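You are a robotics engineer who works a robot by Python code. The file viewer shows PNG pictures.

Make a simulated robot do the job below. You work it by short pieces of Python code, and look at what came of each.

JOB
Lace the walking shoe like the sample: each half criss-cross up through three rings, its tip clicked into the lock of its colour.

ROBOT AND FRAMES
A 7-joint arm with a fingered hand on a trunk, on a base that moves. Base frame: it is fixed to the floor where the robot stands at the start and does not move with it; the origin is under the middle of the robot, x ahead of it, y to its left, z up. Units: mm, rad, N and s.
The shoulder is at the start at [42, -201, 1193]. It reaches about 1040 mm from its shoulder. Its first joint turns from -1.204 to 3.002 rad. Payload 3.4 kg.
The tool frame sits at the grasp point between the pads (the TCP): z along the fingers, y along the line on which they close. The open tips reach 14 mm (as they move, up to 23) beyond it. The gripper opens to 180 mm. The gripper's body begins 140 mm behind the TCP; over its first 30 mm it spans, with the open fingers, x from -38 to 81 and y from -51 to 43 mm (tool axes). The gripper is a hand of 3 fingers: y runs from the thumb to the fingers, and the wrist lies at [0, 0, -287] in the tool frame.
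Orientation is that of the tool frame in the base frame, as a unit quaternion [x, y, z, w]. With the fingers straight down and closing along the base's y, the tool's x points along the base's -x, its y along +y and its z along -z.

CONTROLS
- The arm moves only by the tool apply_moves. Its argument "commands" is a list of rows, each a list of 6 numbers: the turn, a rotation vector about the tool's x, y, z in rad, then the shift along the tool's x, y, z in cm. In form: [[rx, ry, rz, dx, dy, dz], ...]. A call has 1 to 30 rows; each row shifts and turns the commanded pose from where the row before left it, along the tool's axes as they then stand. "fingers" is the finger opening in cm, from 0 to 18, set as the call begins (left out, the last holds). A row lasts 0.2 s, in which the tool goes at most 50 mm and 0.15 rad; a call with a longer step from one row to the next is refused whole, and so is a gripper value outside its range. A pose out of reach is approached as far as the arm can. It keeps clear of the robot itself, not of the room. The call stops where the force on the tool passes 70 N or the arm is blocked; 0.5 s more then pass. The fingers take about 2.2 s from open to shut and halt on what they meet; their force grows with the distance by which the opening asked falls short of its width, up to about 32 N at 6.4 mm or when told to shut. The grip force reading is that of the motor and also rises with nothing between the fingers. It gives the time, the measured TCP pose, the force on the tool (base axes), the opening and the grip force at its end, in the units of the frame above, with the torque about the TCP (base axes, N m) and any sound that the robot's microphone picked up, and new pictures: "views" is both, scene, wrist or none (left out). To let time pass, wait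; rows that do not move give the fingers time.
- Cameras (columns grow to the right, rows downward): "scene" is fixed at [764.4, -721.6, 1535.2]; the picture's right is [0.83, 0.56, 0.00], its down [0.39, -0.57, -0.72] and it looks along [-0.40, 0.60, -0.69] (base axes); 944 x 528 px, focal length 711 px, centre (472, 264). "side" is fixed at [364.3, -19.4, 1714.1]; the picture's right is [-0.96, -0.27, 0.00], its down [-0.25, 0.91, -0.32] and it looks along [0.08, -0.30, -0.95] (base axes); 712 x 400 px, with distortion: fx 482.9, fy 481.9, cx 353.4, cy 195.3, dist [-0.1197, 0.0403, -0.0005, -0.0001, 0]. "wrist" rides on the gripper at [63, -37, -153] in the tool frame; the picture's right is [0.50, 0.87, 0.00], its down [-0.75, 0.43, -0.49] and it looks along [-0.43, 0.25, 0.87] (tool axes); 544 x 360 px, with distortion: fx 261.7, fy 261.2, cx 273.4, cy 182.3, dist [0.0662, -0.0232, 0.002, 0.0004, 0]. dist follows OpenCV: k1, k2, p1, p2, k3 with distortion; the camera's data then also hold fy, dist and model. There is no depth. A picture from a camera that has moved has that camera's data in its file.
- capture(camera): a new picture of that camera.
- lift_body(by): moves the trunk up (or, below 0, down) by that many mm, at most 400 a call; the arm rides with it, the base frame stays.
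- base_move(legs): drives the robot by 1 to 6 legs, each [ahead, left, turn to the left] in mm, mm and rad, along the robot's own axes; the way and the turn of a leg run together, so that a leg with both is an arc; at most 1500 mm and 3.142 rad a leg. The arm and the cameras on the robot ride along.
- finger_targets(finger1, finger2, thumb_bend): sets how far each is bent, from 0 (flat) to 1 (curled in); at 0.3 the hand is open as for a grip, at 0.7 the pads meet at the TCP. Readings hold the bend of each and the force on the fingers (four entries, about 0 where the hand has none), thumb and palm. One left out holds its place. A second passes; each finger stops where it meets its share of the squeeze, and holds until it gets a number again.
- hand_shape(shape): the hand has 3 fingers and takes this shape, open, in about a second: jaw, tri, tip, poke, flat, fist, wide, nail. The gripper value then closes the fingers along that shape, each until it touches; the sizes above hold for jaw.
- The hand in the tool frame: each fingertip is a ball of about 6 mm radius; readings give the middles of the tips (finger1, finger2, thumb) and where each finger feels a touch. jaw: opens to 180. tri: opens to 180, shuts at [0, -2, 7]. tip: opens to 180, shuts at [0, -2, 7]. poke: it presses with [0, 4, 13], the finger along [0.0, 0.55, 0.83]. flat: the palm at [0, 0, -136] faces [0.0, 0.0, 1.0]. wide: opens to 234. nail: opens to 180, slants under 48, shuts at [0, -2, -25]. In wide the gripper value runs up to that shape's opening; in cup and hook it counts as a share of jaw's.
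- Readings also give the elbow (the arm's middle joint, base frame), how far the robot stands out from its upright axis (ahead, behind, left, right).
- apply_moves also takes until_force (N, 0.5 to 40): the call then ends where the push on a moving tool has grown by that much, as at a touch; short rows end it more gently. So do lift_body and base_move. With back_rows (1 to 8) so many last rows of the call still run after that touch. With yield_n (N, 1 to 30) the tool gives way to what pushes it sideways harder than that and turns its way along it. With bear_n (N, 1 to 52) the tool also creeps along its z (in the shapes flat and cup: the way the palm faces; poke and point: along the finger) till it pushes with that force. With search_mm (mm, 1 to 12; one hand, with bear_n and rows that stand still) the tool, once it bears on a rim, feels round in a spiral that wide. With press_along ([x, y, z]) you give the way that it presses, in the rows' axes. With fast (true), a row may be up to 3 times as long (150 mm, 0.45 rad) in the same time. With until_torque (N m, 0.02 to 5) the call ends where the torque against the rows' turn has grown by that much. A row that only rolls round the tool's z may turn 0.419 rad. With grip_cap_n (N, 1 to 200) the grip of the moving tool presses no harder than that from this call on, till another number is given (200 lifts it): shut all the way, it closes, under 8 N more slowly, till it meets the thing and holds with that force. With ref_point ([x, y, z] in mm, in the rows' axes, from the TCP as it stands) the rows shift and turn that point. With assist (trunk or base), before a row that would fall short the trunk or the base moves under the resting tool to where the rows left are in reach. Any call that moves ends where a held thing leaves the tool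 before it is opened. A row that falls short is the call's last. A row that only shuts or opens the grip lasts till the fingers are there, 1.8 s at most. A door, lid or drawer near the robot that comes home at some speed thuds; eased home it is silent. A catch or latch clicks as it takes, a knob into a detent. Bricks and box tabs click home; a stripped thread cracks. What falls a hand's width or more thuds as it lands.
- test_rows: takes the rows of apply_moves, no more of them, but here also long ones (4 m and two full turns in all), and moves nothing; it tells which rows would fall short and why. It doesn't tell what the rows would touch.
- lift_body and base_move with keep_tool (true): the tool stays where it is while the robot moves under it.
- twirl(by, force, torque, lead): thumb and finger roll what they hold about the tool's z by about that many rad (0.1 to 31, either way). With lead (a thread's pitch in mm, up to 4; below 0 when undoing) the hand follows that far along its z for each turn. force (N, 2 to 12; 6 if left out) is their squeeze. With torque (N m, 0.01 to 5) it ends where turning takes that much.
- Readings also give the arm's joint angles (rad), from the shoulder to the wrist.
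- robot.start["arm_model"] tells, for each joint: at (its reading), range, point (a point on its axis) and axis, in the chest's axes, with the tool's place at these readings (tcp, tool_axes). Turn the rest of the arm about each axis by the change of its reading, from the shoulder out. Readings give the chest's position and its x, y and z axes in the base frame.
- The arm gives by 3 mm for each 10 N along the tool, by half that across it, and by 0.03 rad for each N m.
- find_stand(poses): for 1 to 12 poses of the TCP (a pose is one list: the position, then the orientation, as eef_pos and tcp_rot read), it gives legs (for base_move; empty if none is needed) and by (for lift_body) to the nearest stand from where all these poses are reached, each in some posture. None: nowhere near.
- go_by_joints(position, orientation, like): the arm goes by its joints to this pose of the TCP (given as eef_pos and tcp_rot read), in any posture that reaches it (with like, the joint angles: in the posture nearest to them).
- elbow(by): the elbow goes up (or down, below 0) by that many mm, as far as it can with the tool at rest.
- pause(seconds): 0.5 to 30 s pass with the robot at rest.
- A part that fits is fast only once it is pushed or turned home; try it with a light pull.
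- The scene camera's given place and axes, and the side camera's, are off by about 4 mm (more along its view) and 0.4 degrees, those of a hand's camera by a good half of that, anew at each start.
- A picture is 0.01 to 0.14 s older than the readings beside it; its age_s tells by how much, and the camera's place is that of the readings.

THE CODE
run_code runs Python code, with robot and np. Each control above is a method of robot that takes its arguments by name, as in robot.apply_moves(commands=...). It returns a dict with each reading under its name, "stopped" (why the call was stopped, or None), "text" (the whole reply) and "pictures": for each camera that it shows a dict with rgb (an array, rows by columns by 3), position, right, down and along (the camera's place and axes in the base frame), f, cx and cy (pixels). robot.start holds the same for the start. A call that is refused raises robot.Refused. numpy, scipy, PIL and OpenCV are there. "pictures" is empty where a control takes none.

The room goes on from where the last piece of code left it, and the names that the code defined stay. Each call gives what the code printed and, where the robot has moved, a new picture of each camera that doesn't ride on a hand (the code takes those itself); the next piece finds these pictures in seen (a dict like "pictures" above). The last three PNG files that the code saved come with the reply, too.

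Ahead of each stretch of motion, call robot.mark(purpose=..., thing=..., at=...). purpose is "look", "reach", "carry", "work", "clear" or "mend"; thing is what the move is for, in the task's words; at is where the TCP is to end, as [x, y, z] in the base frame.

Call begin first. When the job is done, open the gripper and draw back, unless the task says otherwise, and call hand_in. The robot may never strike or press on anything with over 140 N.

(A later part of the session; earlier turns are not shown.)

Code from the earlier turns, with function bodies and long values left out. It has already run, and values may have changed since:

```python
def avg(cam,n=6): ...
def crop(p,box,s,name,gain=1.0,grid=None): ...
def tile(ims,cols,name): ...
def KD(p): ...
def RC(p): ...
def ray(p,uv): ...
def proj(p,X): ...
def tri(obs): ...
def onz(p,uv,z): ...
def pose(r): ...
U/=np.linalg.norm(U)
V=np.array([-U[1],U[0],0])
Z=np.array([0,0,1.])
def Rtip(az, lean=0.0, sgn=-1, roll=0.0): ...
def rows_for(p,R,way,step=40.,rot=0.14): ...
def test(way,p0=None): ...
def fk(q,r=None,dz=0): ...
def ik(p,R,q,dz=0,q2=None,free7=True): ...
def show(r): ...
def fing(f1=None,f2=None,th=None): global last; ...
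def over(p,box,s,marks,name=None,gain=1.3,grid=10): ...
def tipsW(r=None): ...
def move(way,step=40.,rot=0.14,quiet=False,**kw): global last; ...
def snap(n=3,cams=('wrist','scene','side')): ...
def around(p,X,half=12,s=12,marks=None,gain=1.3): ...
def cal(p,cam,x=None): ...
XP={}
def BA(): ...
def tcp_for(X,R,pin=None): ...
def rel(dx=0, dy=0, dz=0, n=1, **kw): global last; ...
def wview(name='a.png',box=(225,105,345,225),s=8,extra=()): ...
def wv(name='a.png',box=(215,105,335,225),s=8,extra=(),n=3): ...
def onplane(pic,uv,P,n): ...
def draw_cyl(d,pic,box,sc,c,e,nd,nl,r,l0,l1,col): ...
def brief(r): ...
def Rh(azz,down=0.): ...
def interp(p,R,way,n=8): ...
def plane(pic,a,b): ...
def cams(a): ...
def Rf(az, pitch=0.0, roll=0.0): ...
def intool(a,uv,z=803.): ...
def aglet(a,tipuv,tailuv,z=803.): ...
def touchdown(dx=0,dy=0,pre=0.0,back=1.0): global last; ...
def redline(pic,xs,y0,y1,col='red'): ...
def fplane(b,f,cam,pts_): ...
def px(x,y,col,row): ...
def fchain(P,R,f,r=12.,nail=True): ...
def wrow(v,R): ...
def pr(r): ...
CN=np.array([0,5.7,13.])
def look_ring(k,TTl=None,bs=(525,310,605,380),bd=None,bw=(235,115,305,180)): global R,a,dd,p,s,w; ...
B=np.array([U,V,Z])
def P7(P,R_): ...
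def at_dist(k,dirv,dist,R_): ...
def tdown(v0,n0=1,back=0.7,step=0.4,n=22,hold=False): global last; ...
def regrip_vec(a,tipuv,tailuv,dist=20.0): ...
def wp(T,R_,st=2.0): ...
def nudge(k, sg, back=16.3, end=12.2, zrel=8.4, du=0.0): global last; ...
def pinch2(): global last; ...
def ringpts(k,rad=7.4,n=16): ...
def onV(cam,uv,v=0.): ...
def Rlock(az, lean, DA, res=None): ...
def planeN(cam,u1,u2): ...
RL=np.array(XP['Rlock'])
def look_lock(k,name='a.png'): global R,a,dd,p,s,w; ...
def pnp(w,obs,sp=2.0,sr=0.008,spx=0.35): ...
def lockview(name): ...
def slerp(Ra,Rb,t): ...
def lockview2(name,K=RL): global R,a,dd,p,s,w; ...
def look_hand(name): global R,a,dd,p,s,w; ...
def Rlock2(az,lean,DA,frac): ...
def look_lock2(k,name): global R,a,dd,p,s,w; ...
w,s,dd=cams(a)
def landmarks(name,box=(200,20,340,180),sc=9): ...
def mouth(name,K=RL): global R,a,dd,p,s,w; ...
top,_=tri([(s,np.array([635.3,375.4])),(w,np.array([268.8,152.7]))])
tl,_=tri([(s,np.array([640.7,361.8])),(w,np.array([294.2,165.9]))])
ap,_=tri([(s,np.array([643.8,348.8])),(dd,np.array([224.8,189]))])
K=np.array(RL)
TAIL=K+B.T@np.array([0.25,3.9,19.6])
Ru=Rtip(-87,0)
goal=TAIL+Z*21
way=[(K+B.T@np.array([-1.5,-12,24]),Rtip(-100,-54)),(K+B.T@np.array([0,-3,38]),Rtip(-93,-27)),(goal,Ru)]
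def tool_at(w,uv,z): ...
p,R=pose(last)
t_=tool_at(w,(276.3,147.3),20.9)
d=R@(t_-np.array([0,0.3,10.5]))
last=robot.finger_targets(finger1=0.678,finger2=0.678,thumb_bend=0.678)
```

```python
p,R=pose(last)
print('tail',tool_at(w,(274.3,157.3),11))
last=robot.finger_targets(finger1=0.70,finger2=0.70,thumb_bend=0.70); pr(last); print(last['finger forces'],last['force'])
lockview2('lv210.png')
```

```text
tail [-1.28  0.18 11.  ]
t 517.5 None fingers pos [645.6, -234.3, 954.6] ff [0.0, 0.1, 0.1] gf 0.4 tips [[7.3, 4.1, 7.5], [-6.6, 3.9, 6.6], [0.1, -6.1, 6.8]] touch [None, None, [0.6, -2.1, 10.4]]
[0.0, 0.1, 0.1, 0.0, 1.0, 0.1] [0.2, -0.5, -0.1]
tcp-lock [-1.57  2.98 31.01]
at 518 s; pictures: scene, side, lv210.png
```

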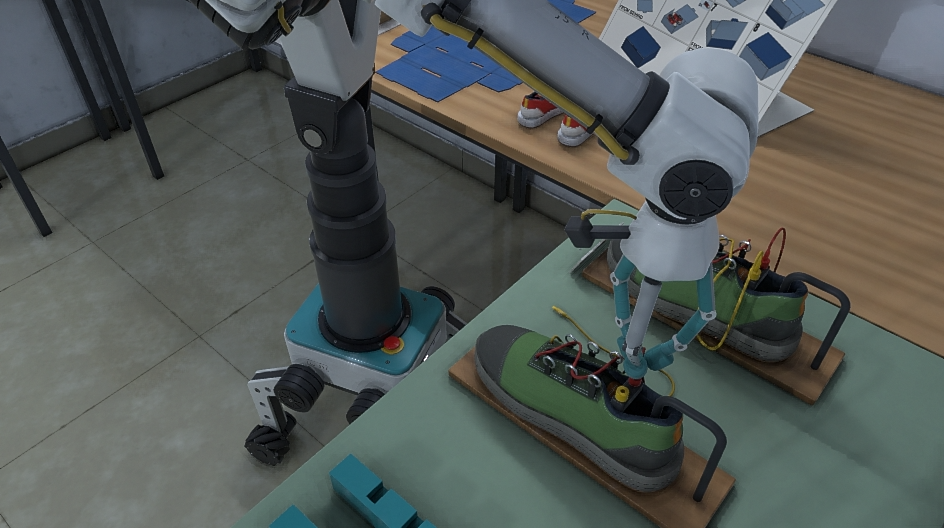

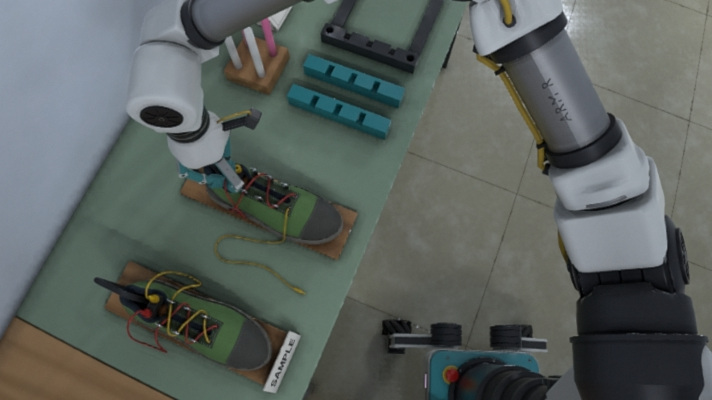

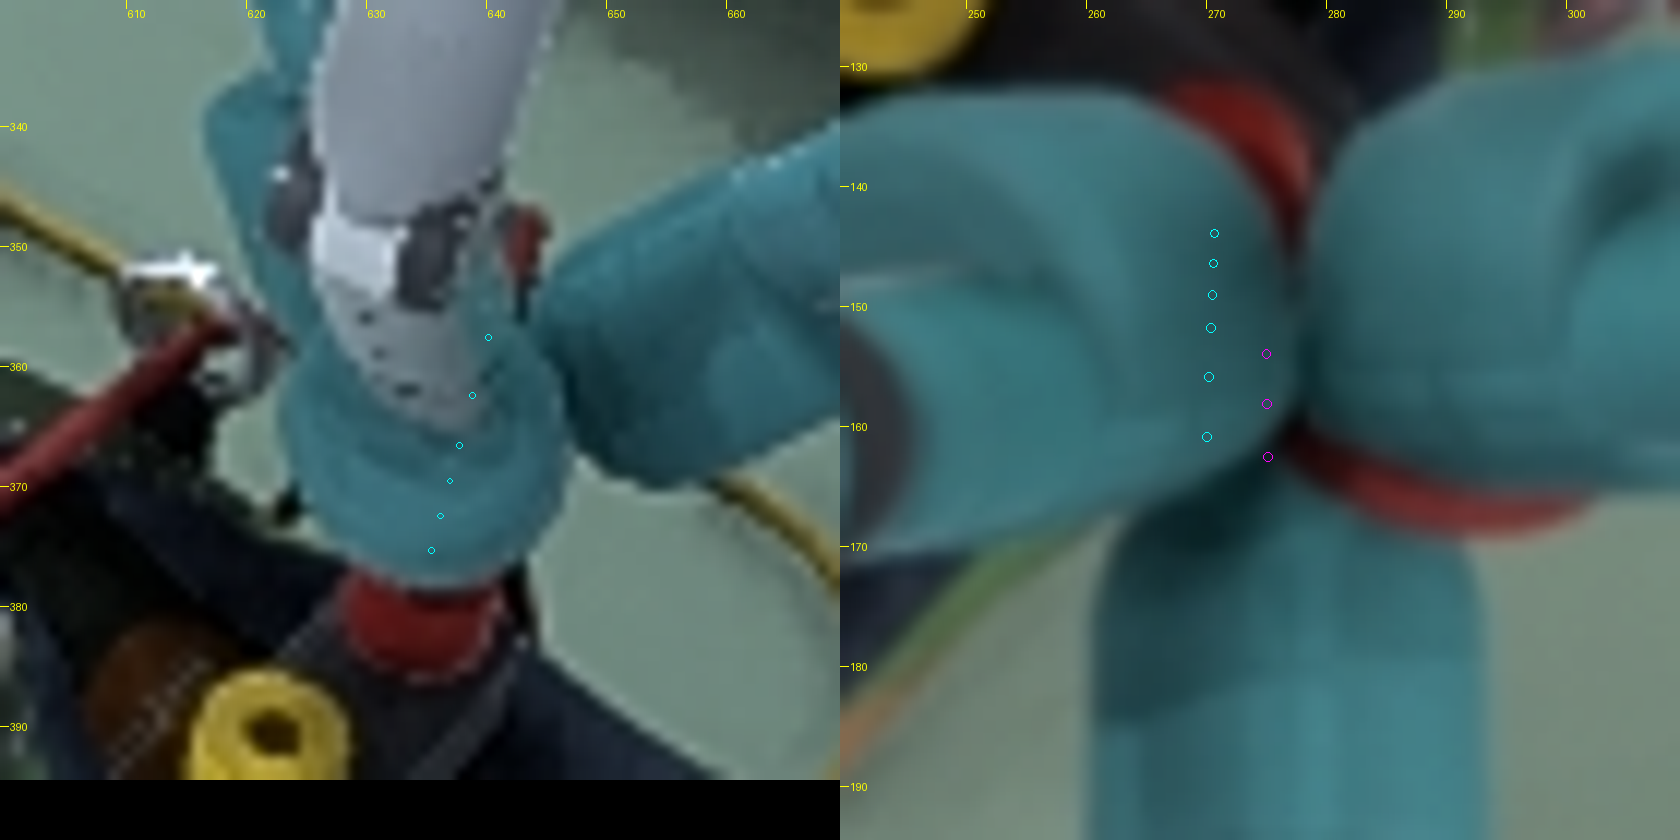

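```python
robot.mark(purpose='work',thing='press the red tip home into the red lock',at=[646.5,-238.3,948])
p,R=pose(last); P_b=p.copy()
rows=[[0,0,0,-0.03,-0.10,0.02]]*4+[[0]*6]*2
last=robot.apply_moves(commands=rows,grip_cap_n=11); pr(last); print(last['finger forces'],last['mean force'])
lockview2('lv211.png')
```

```text
t 519.4 None fingers pos [647.7, -237.1, 953.3] ff [1.4, 1.0, 0.0] gf 2.6 tips [[5.4, 4.2, 6.6], [-5.7, 2.8, 7.5], [-0.1, -7.4, 8.2]] touch [[1.9, 0.5, 9.0], [-1.1, 1.5, 9.1], [0.1, -3.2, 10.4]]
[1.4, 1.0, 0.0, 0.1, 1.6, 0.0] [0.0, 0.26, 0.7]
tcp-lock [ 0.86  0.46 29.71]
at 519 s; pictures: scene, side, lv211.png
```

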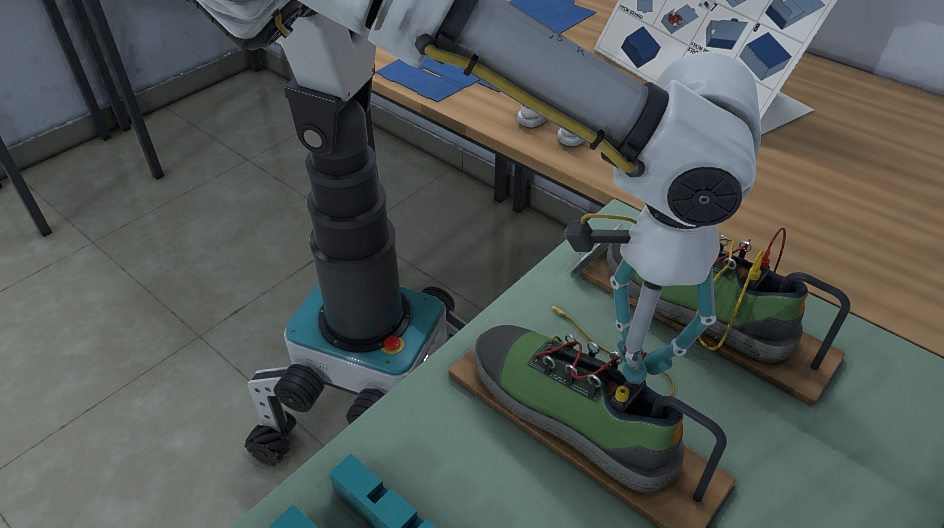

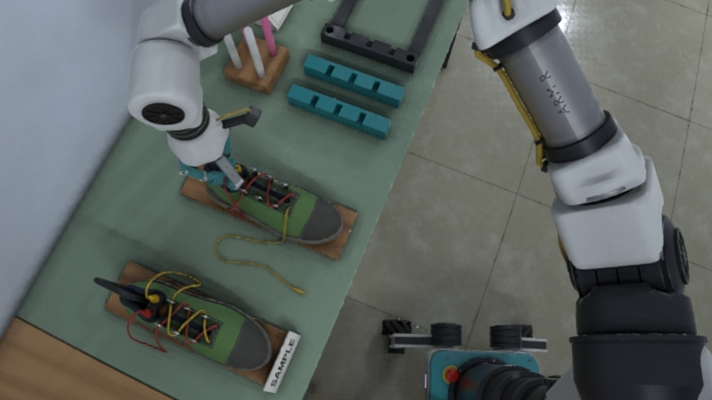

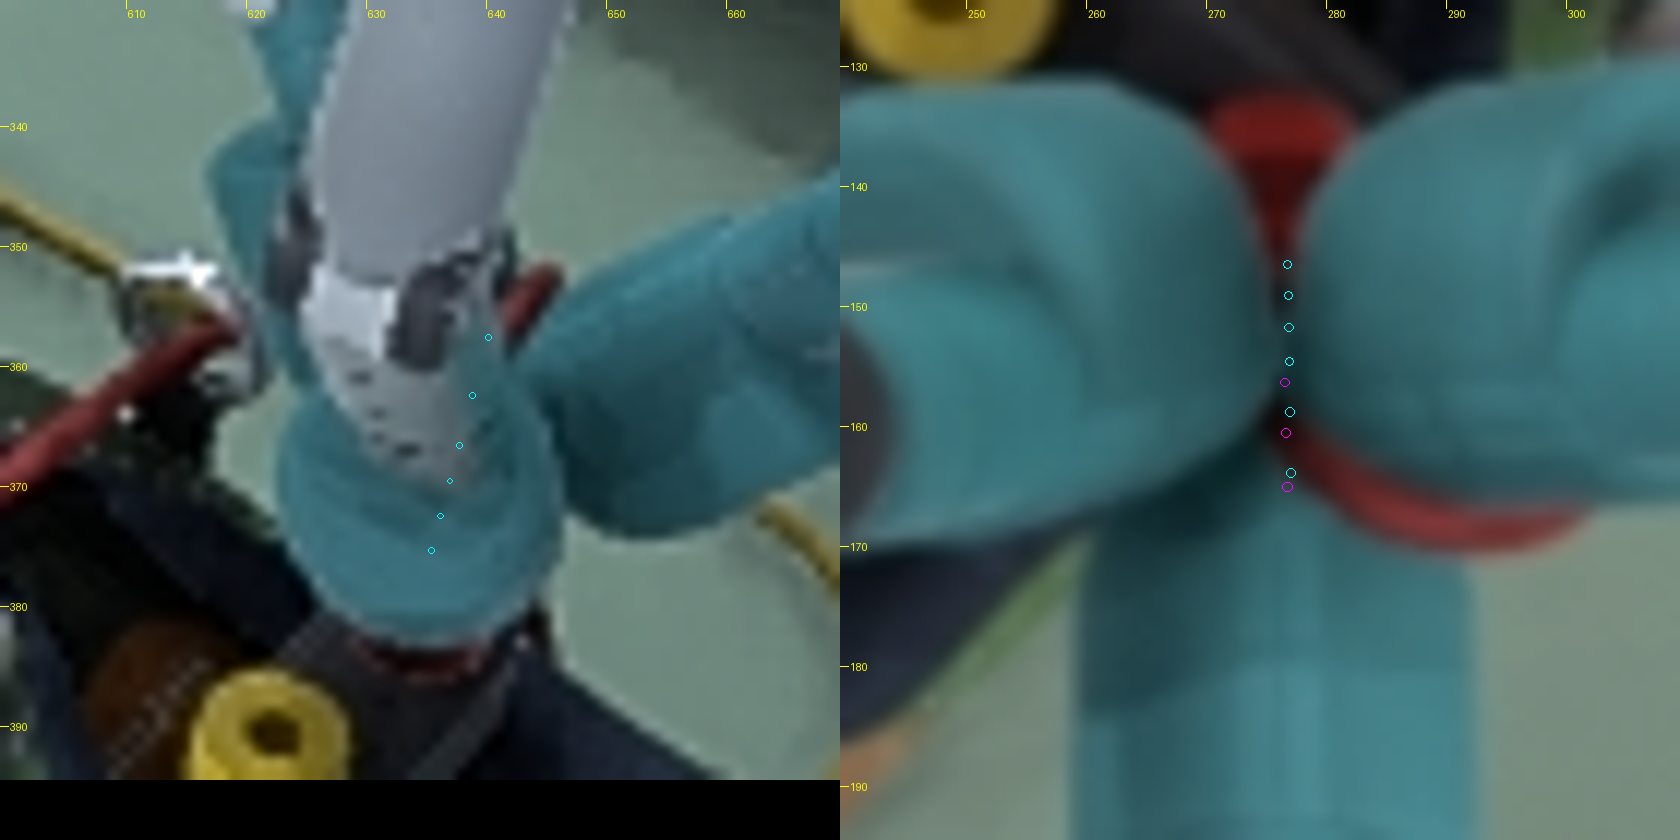

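```python
def snd(r): return [l for l in r['text'].split('\n') if any(k in l.lower() for k in ('sound','click','heard','thud'))]
p,R=pose(last)
last=robot.apply_moves(commands=[wrow([0,0,-0.4],R)]*10+[[0]*6]*3); pr(last); print(last['finger forces'],last['mean force'],snd(last))
lockview2('lv212.png')
```

```text
t 522.1 None fingers pos [647.5, -236.2, 952.8] ff [2.3, 1.3, 0.0] gf 2.3 tips [[5.4, 6.4, 8.2], [-6.8, 5.5, 7.0], [0.3, -4.5, 8.1]] touch [[1.2, 3.2, 10.3], [-2.1, 2.7, 9.3], [-0.2, -0.2, 10.0]]
[2.3, 1.3, 0.0, 0.1, 2.6, 0.0] [0.42, 0.35, 6.35] []
tcp-lock [ 0.55  1.32 29.21]
at 523 s; pictures: scene, side, lv212.png
```

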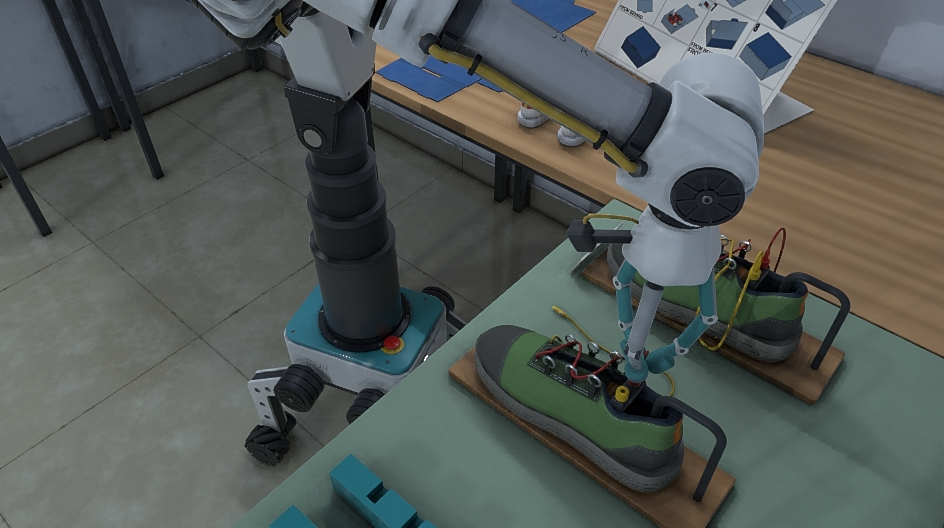

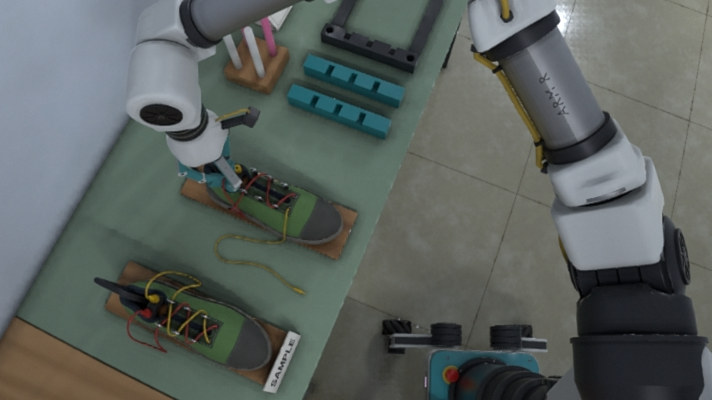

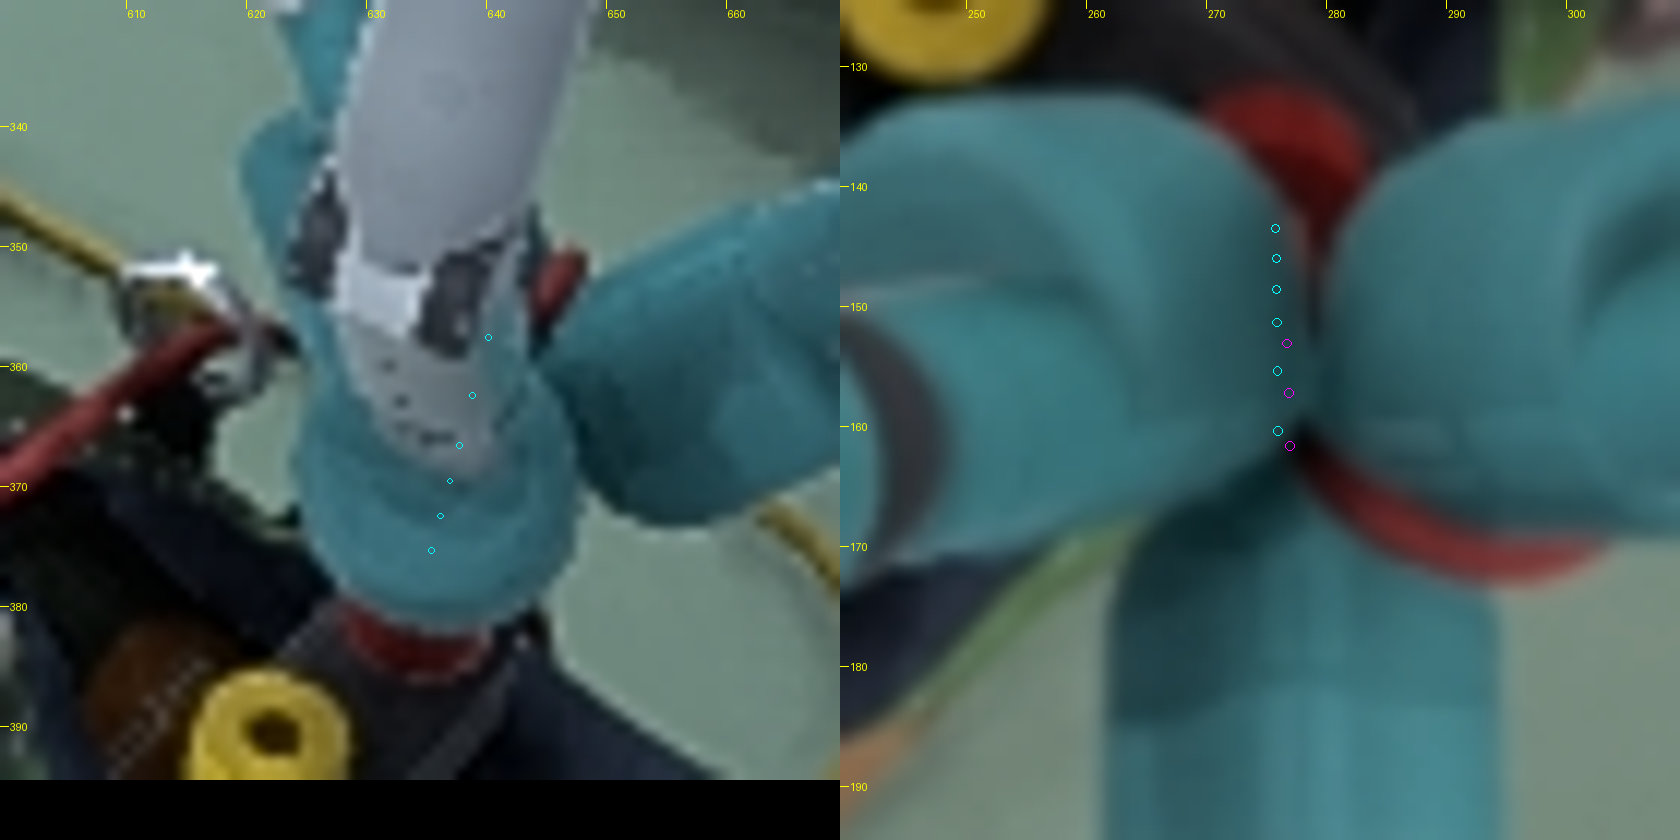

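```python
p,R=pose(last)
rows=[wrow(-V*1.0-U*0.3,R)]*2+[wrow([0,0,-0.4],R)]*7+[[0]*6]*3
last=robot.apply_moves(commands=rows); pr(last); print(last['finger forces'],last['mean force'],snd(last))
lockview2('lv213.png')
```

```text
t 525.3 None fingers pos [647.8, -239.1, 948.0] ff [2.4, 1.5, 0.1] gf 2.9 tips [[5.4, 6.4, 8.2], [-7.2, 4.7, 7.6], [0.3, -4.5, 8.1]] touch [[1.2, 4.2, 10.5], [-2.6, 3.2, 9.5], [-1.6, -0.6, 10.4]]
[2.4, 1.5, 0.1, 0.1, 2.3, 0.0] [-0.04, -0.21, 5.2] ['heard: snap']
tcp-lock [ 1.2  -1.52 24.41]
at 525 s; pictures: scene, side, lv213.png
```

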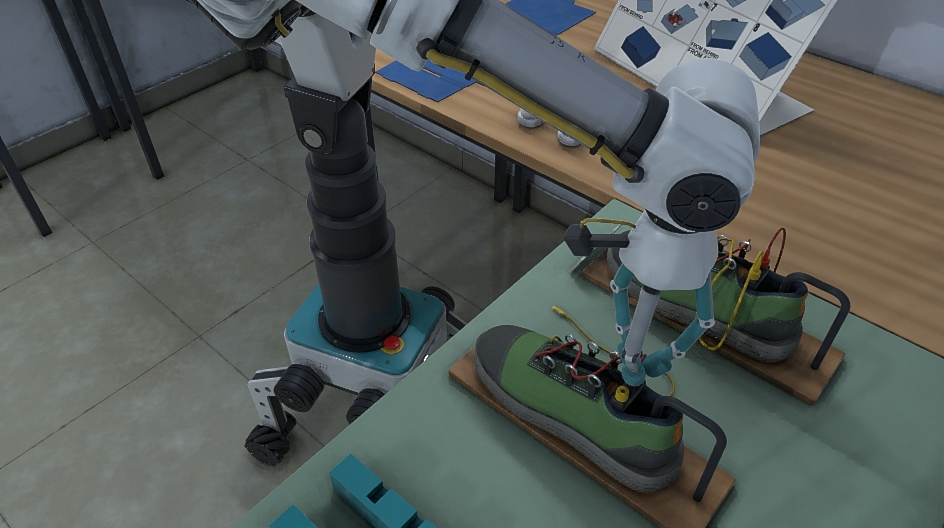

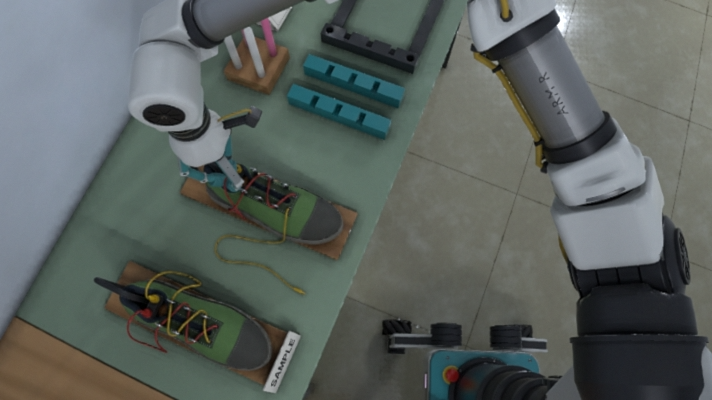

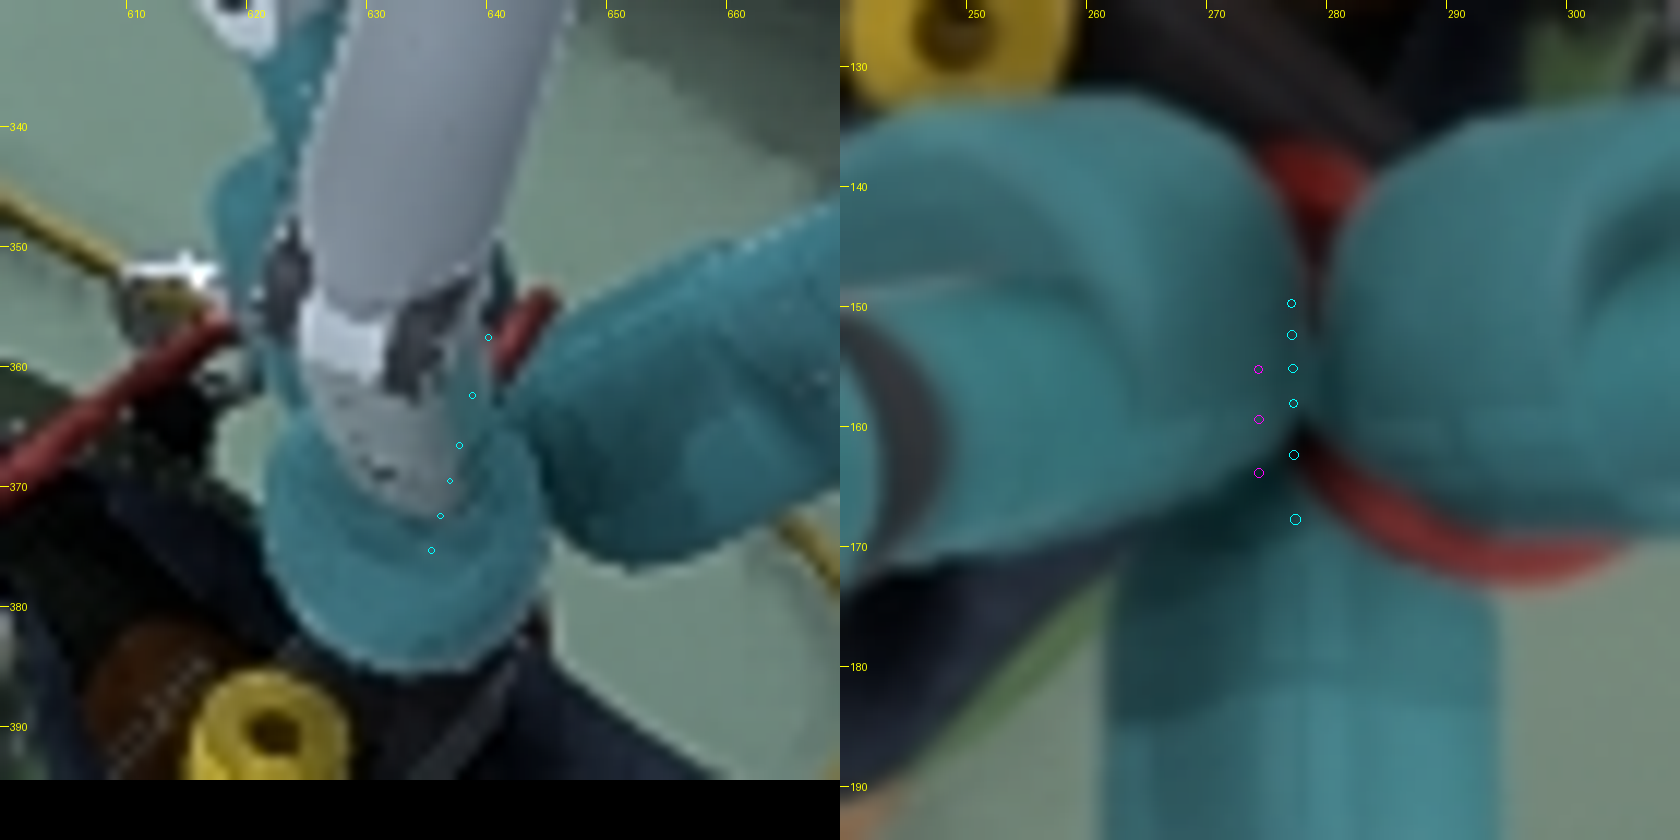

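```python
robot.mark(purpose='work',thing='light pull on the red tip to check the lock',at=[647.8,-238,944])
last=robot.finger_targets(finger1=0.686,finger2=0.686,thumb_bend=0.686); pr(last)
p,R=pose(last)
last=robot.apply_moves(commands=[wrow(V*0.5-Z*1.5,R)]*2+[[0]*6],until_force=3); pr(last); print(B@(pose(last)[0]-K))
last=robot.finger_targets(finger1=0.70,finger2=0.70,thumb_bend=0.70); pr(last); print(last['finger forces'],last['force'])
```

```text
t 526.4 None fingers pos [646.3, -239.2, 946.0] ff [0.0, 0.0, 0.1] gf 0.0 tips [[9.5, 6.2, 8.0], [-9.3, 5.5, 7.4], [-0.5, -11.2, 8.1]] touch None
t 527.3 None fingers pos [647.9, -237.4, 942.8] ff [0.0, 0.0, 0.1] gf 0.1 tips [[9.5, 6.2, 8.0], [-10.0, 5.7, 6.8], [-0.5, -11.2, 8.1]] touch None
[ 1.09  0.18 19.21]
t 528.3 None fingers pos [647.9, -237.5, 942.8] ff [3.0, 4.1, 0.0] gf 6.1 tips [[5.2, 4.0, 7.0], [-6.6, 4.0, 9.5], [1.1, -6.6, 7.2]] touch [[2.6, 2.1, 7.8], [-2.7, 2.1, 8.9], [-1.1, -1.9, 7.7]]
[3.0, 4.1, 0.0, 0.0, 3.8, 0.1] [0.5, 0.2, 0.2]
at 528 s; pictures: scene, side
```

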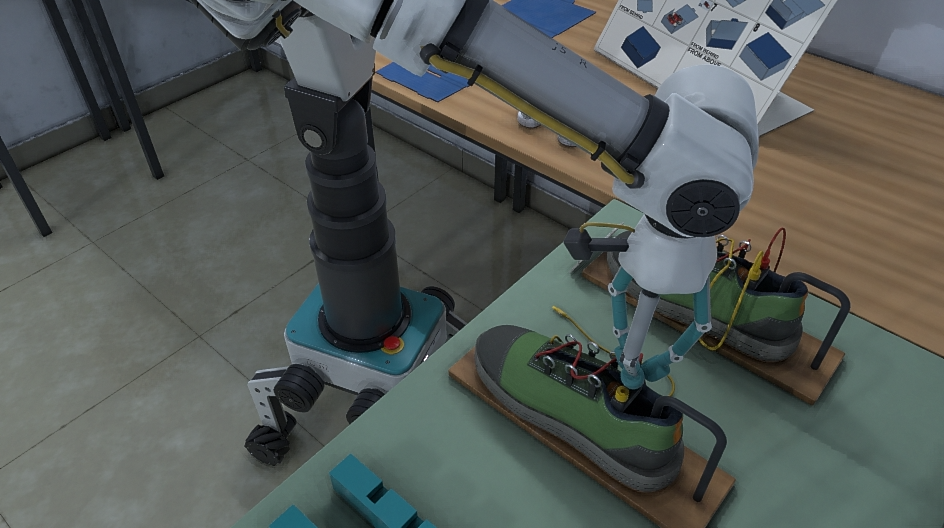

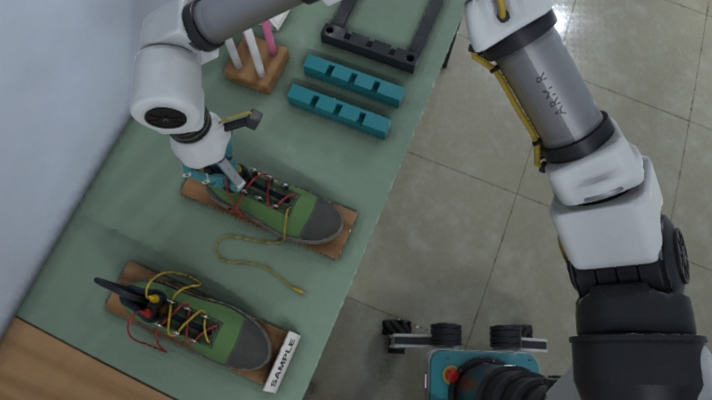

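```python
p,R=pose(last)
last=robot.apply_moves(commands=[wrow(Z*0.3,R)]*6+[[0]*6]*3); pr(last); print(last['finger forces'],last['mean force'],snd(last))
```

```text
t 530.2 None fingers pos [646.7, -238.0, 943.7] ff [3.4, 3.5, 0.0] gf 5.2 tips [[5.2, 4.0, 7.0], [-7.1, 3.9, 7.9], [-0.3, -5.8, 6.9]] touch [[1.6, 2.1, 6.2], [-2.3, 1.6, 7.8], [-0.9, -2.7, 8.2]]
[3.4, 3.5, 0.0, 0.0, 3.7, 0.0] [-0.44, -0.58, -3.15] []
at 530 s; pictures: scene, side
```

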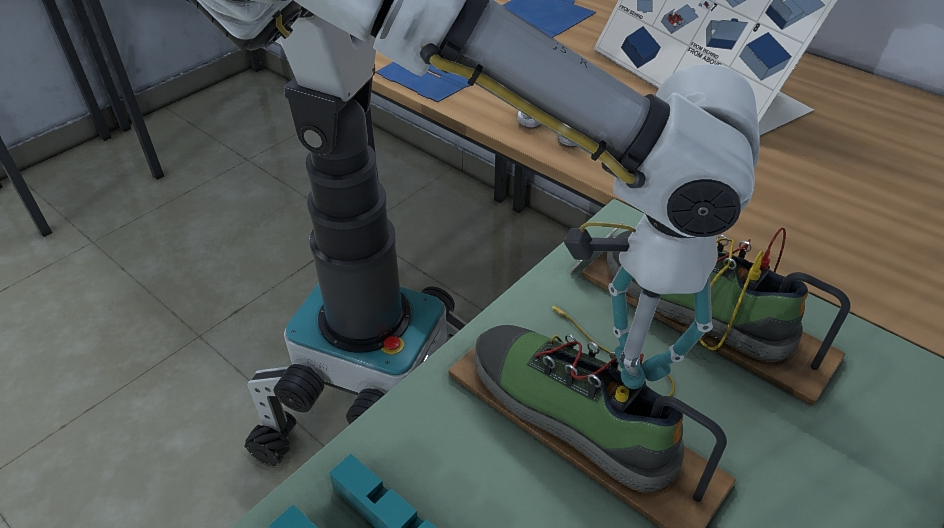

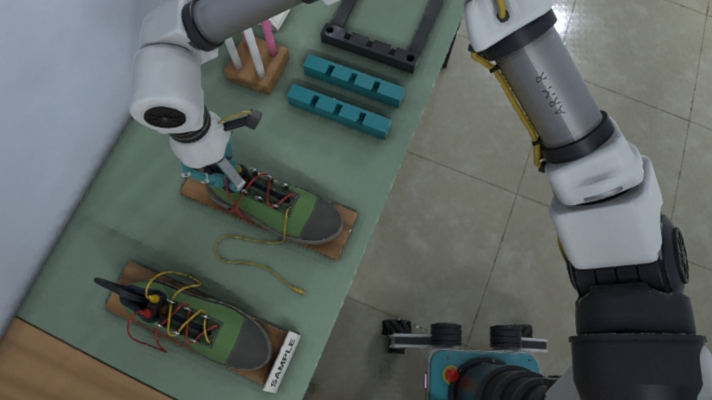

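```python
robot.mark(purpose='clear',thing='red tip, clicked into its lock',at=[642,-232,1000])
last=robot.finger_targets(finger1=0.665,finger2=0.665,thumb_bend=0.665); pr(last)
p,R=pose(last)
move([(p+Z*30,R),(p+Z*56-U*6+V*4,R)],step=20,quiet=True); pr(last)
last=robot.finger_targets(finger1=0.683,finger2=0.683,thumb_bend=0.17); pr(last)
a=snap(8); w,s,dd=cams(a); p,R=pose(last)
us=proj(s,K).astype(int)
tile([crop(a['scene'],(us[0]-60,us[1]-50,us[0]+40,us[1]+40),9,None,1.5,10),crop(a['wrist'],(150,0,400,225),3.6,None,1.3,20)],2,'r214.png')
```

```text
t 531.2 None fingers pos [646.9, -238.0, 945.2] ff [0.0, 0.0, 0.1] gf 0.1 tips [[12.9, 7.0, 6.8], [-12.7, 8.1, 7.1], [-0.1, -16.4, 7.2]] touch None
  err [-0.44 -0.21  0.7 ] [ 0.12 -0.11  0.  ]
t 532.7 None fingers pos [641.0, -233.5, 1001.9] ff [0.0, 0.0, 0.0] gf 0.0 tips [[12.9, 7.0, 6.8], [-12.7, 8.1, 7.1], [-0.1, -16.4, 7.2]] touch None
t 534.0 None fingers pos [640.8, -233.5, 1001.8] ff [0.0, 0.0, 0.0] gf 0.0 tips [[10.2, 4.8, 7.0], [-9.3, 6.0, 7.5], [0.0, -56.7, 11.2]] touch None
at 534 s; pictures: scene, side, r214.png
```

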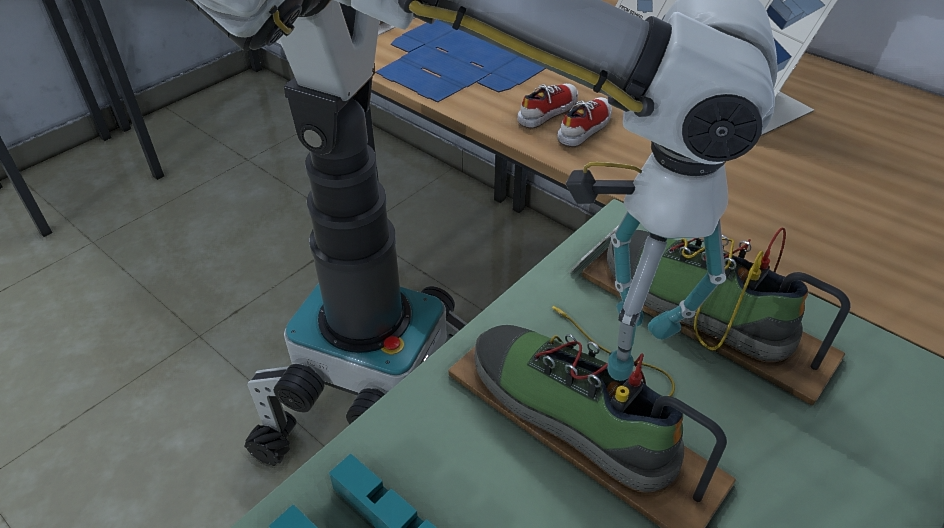

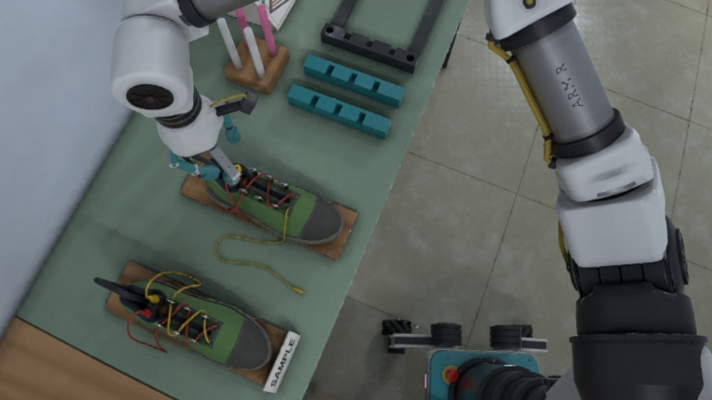

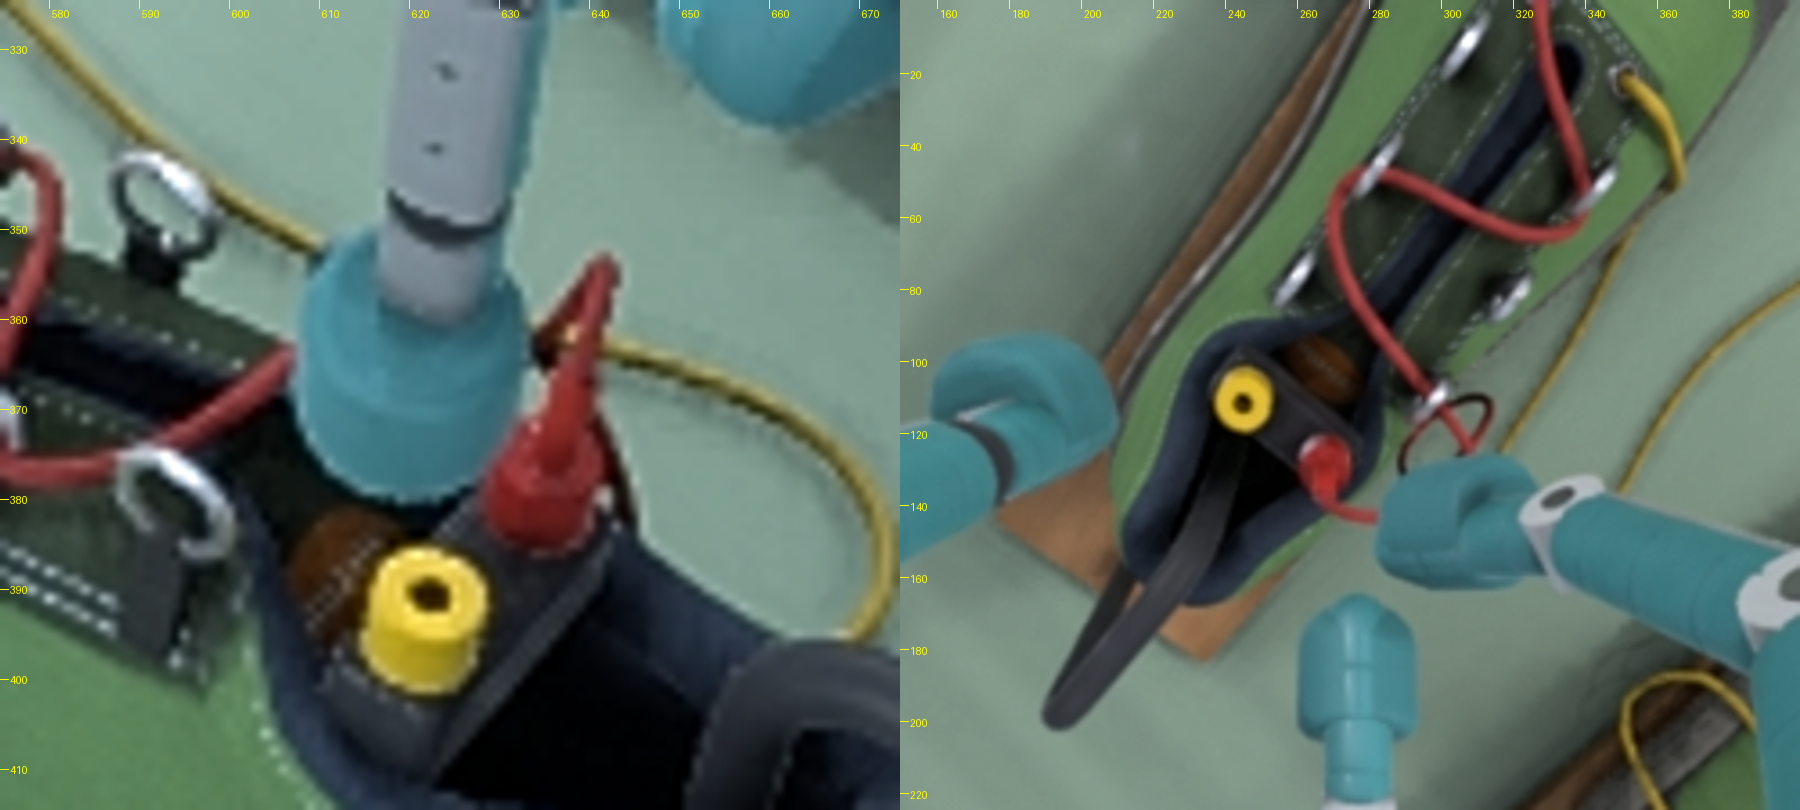

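```python
tile([crop(a['side'],(190,150,360,320),5.5,None,1.4,20),crop(a['scene'],(530,285,610,365),11.7,None,1.3,10)],2,'y0.png')
tile([crop(a['side'],(280,275,315,305),26,None,1.3,5),crop(a['scene'],(546,300,582,330),26,None,1.2,5)],2,'y1.png')
print(XP)
```

```text
{'L1': array([ 560.45, -219.17,  906.13]), 'L2': array([ 589.45, -222.47,  915.56]), 'L3': array([ 618.07, -226.11,  922.63]), 'R1': array([ 555.52, -260.48,  905.89]), 'R2': array([ 584.43, -263.9 ,  914.9 ]), 'R3': array([ 613.12, -267.56,  922.78]), 'Rlock': array([ 646.79, -237.45,  923.59]), 'Ylock': array([ 643.7 , -263.01,  923.36]), 'c1': array([ 425.03, -273.83,  807.74]), 'c3': array([ 414.33, -443.89,  834.05]), 'redroot': array([ 535.34, -250.59,  888.27]), 'redtail': array([ 417.78, -367.11,  802.58]), 'redtip': array([ 393.3 , -367.59,  801.65]), 'yelroot': array([ 538.67, -225.27,  892.57]), 'yeltail': array([ 500.55, -102.15,  801.29]), 'yeltip': array([476.8 , -97.74, 801.31])}
at 534 s; pictures: y0.png, y1.png
```

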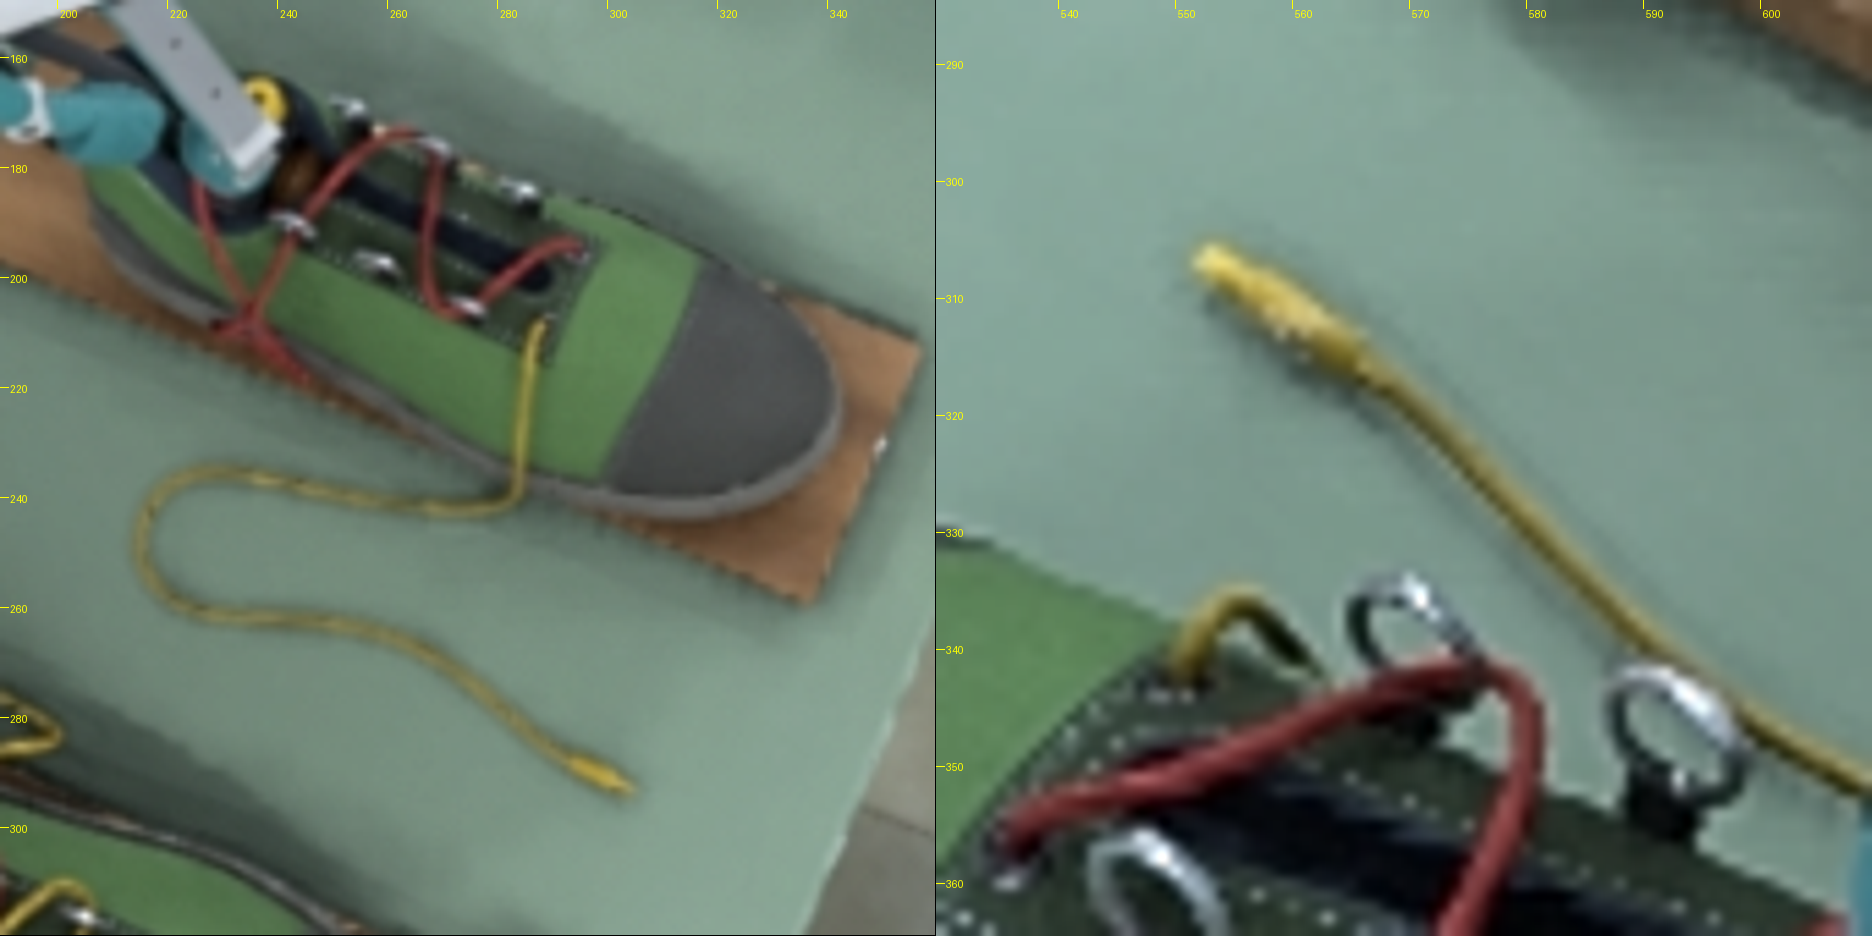

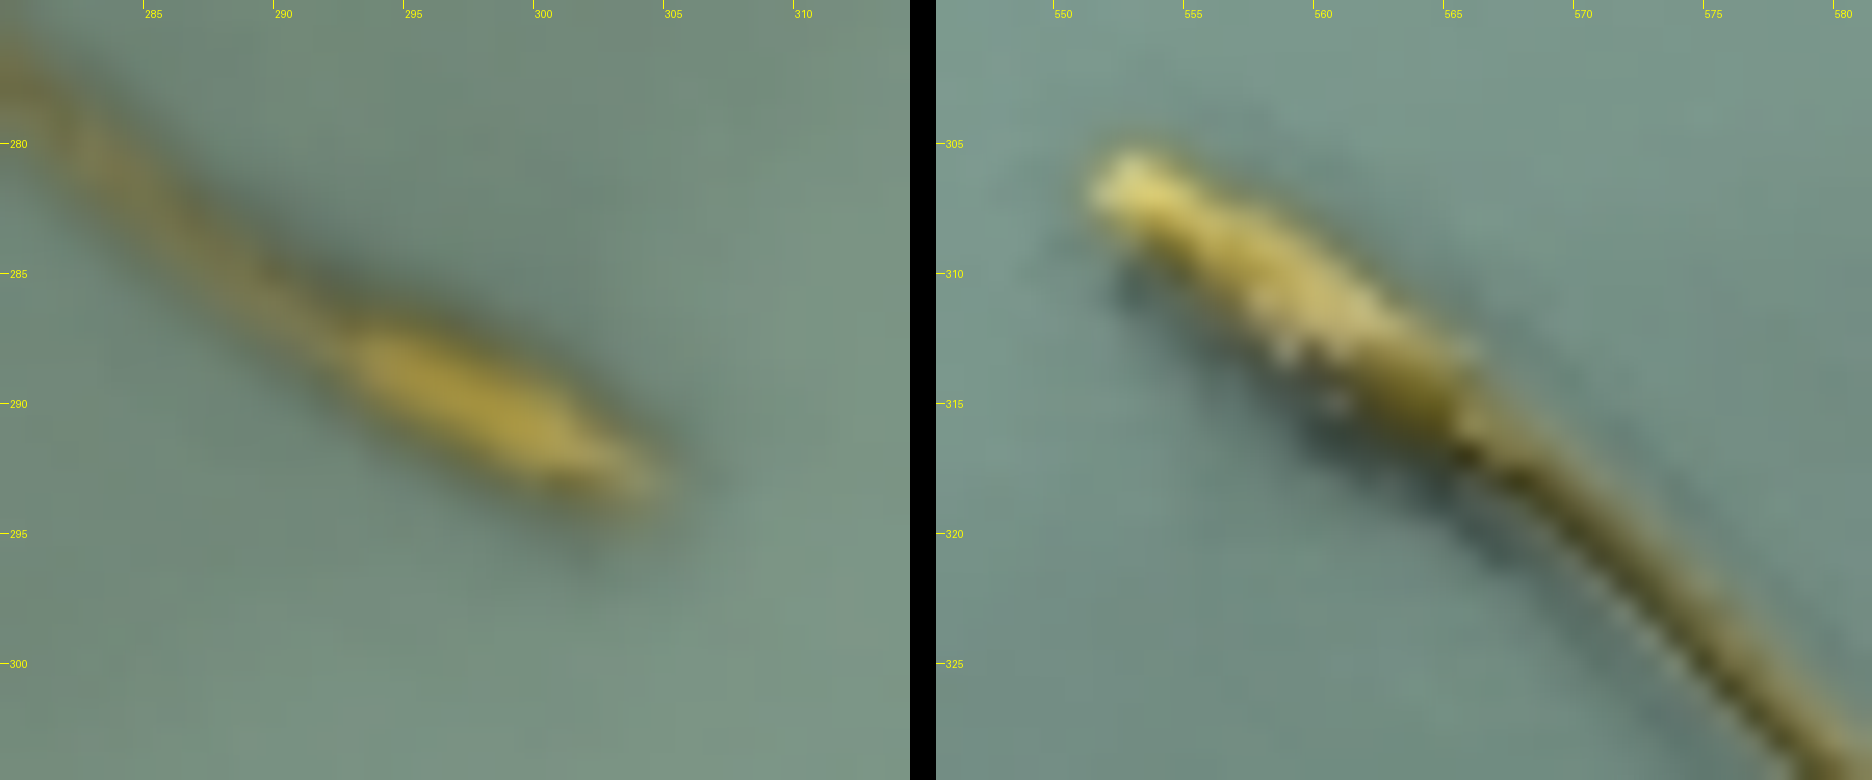

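```python
ty,e1=tri([(s,np.array([551.5,306.0])),(dd,np.array([305,293.0]))]); by,e2=tri([(s,np.array([565.7,315.2])),(dd,np.array([293,287.8]))])
print(ty,by,e1,e2)
t1=(onz(s,np.array([551.5,306.0]),803)+onz(dd,np.array([305,293.0]),803))/2; b1=(onz(s,np.array([565.7,315.2]),803)+onz(dd,np.array([293,287.8]),803))/2
d=(t1-b1)/np.linalg.norm(t1-b1); az=np.degrees(np.arctan2(d[1],d[0])); print(t1,b1,az,np.linalg.norm(t1-b1))
Rp=Rtip(az,9); G=t1-d*18-Rp@CN; G[2]=815.8; print(G)
p,R=pose(last)
way=[(np.array([620,-205,1010.]),Rtip(-25,2)),(np.array([580,-165,1010.]),Rtip(40,4)),(np.array([535,-125,995.]),Rtip(105,6)),(G+np.array([8,-3,110]),Rtip(az-10,8)),(G+Z*20,Rp)]
test(way)
```

```text
[476.26 -97.84 802.4 ] [ 500.79 -101.04  801.66] [array([0.02, 0.  ]), array([ 0.01, -0.  ])] [array([0.13, 0.  ]), array([ 0.1 , -0.02])]
[476.34 -98.07 803.  ] [ 500.93 -101.55  803.  ] 171.93296916645662 24.838020597001936
[ 490.6  -100.09  815.8 ]
every row is in reach
fingertips at the last pose, as now bent (base frame): [[497.0, -91.0, 827.0], [495.0, -110.0, 827.0], [434.0, -92.0, 833.0]]
at 534 s; pictures: scene, side
```

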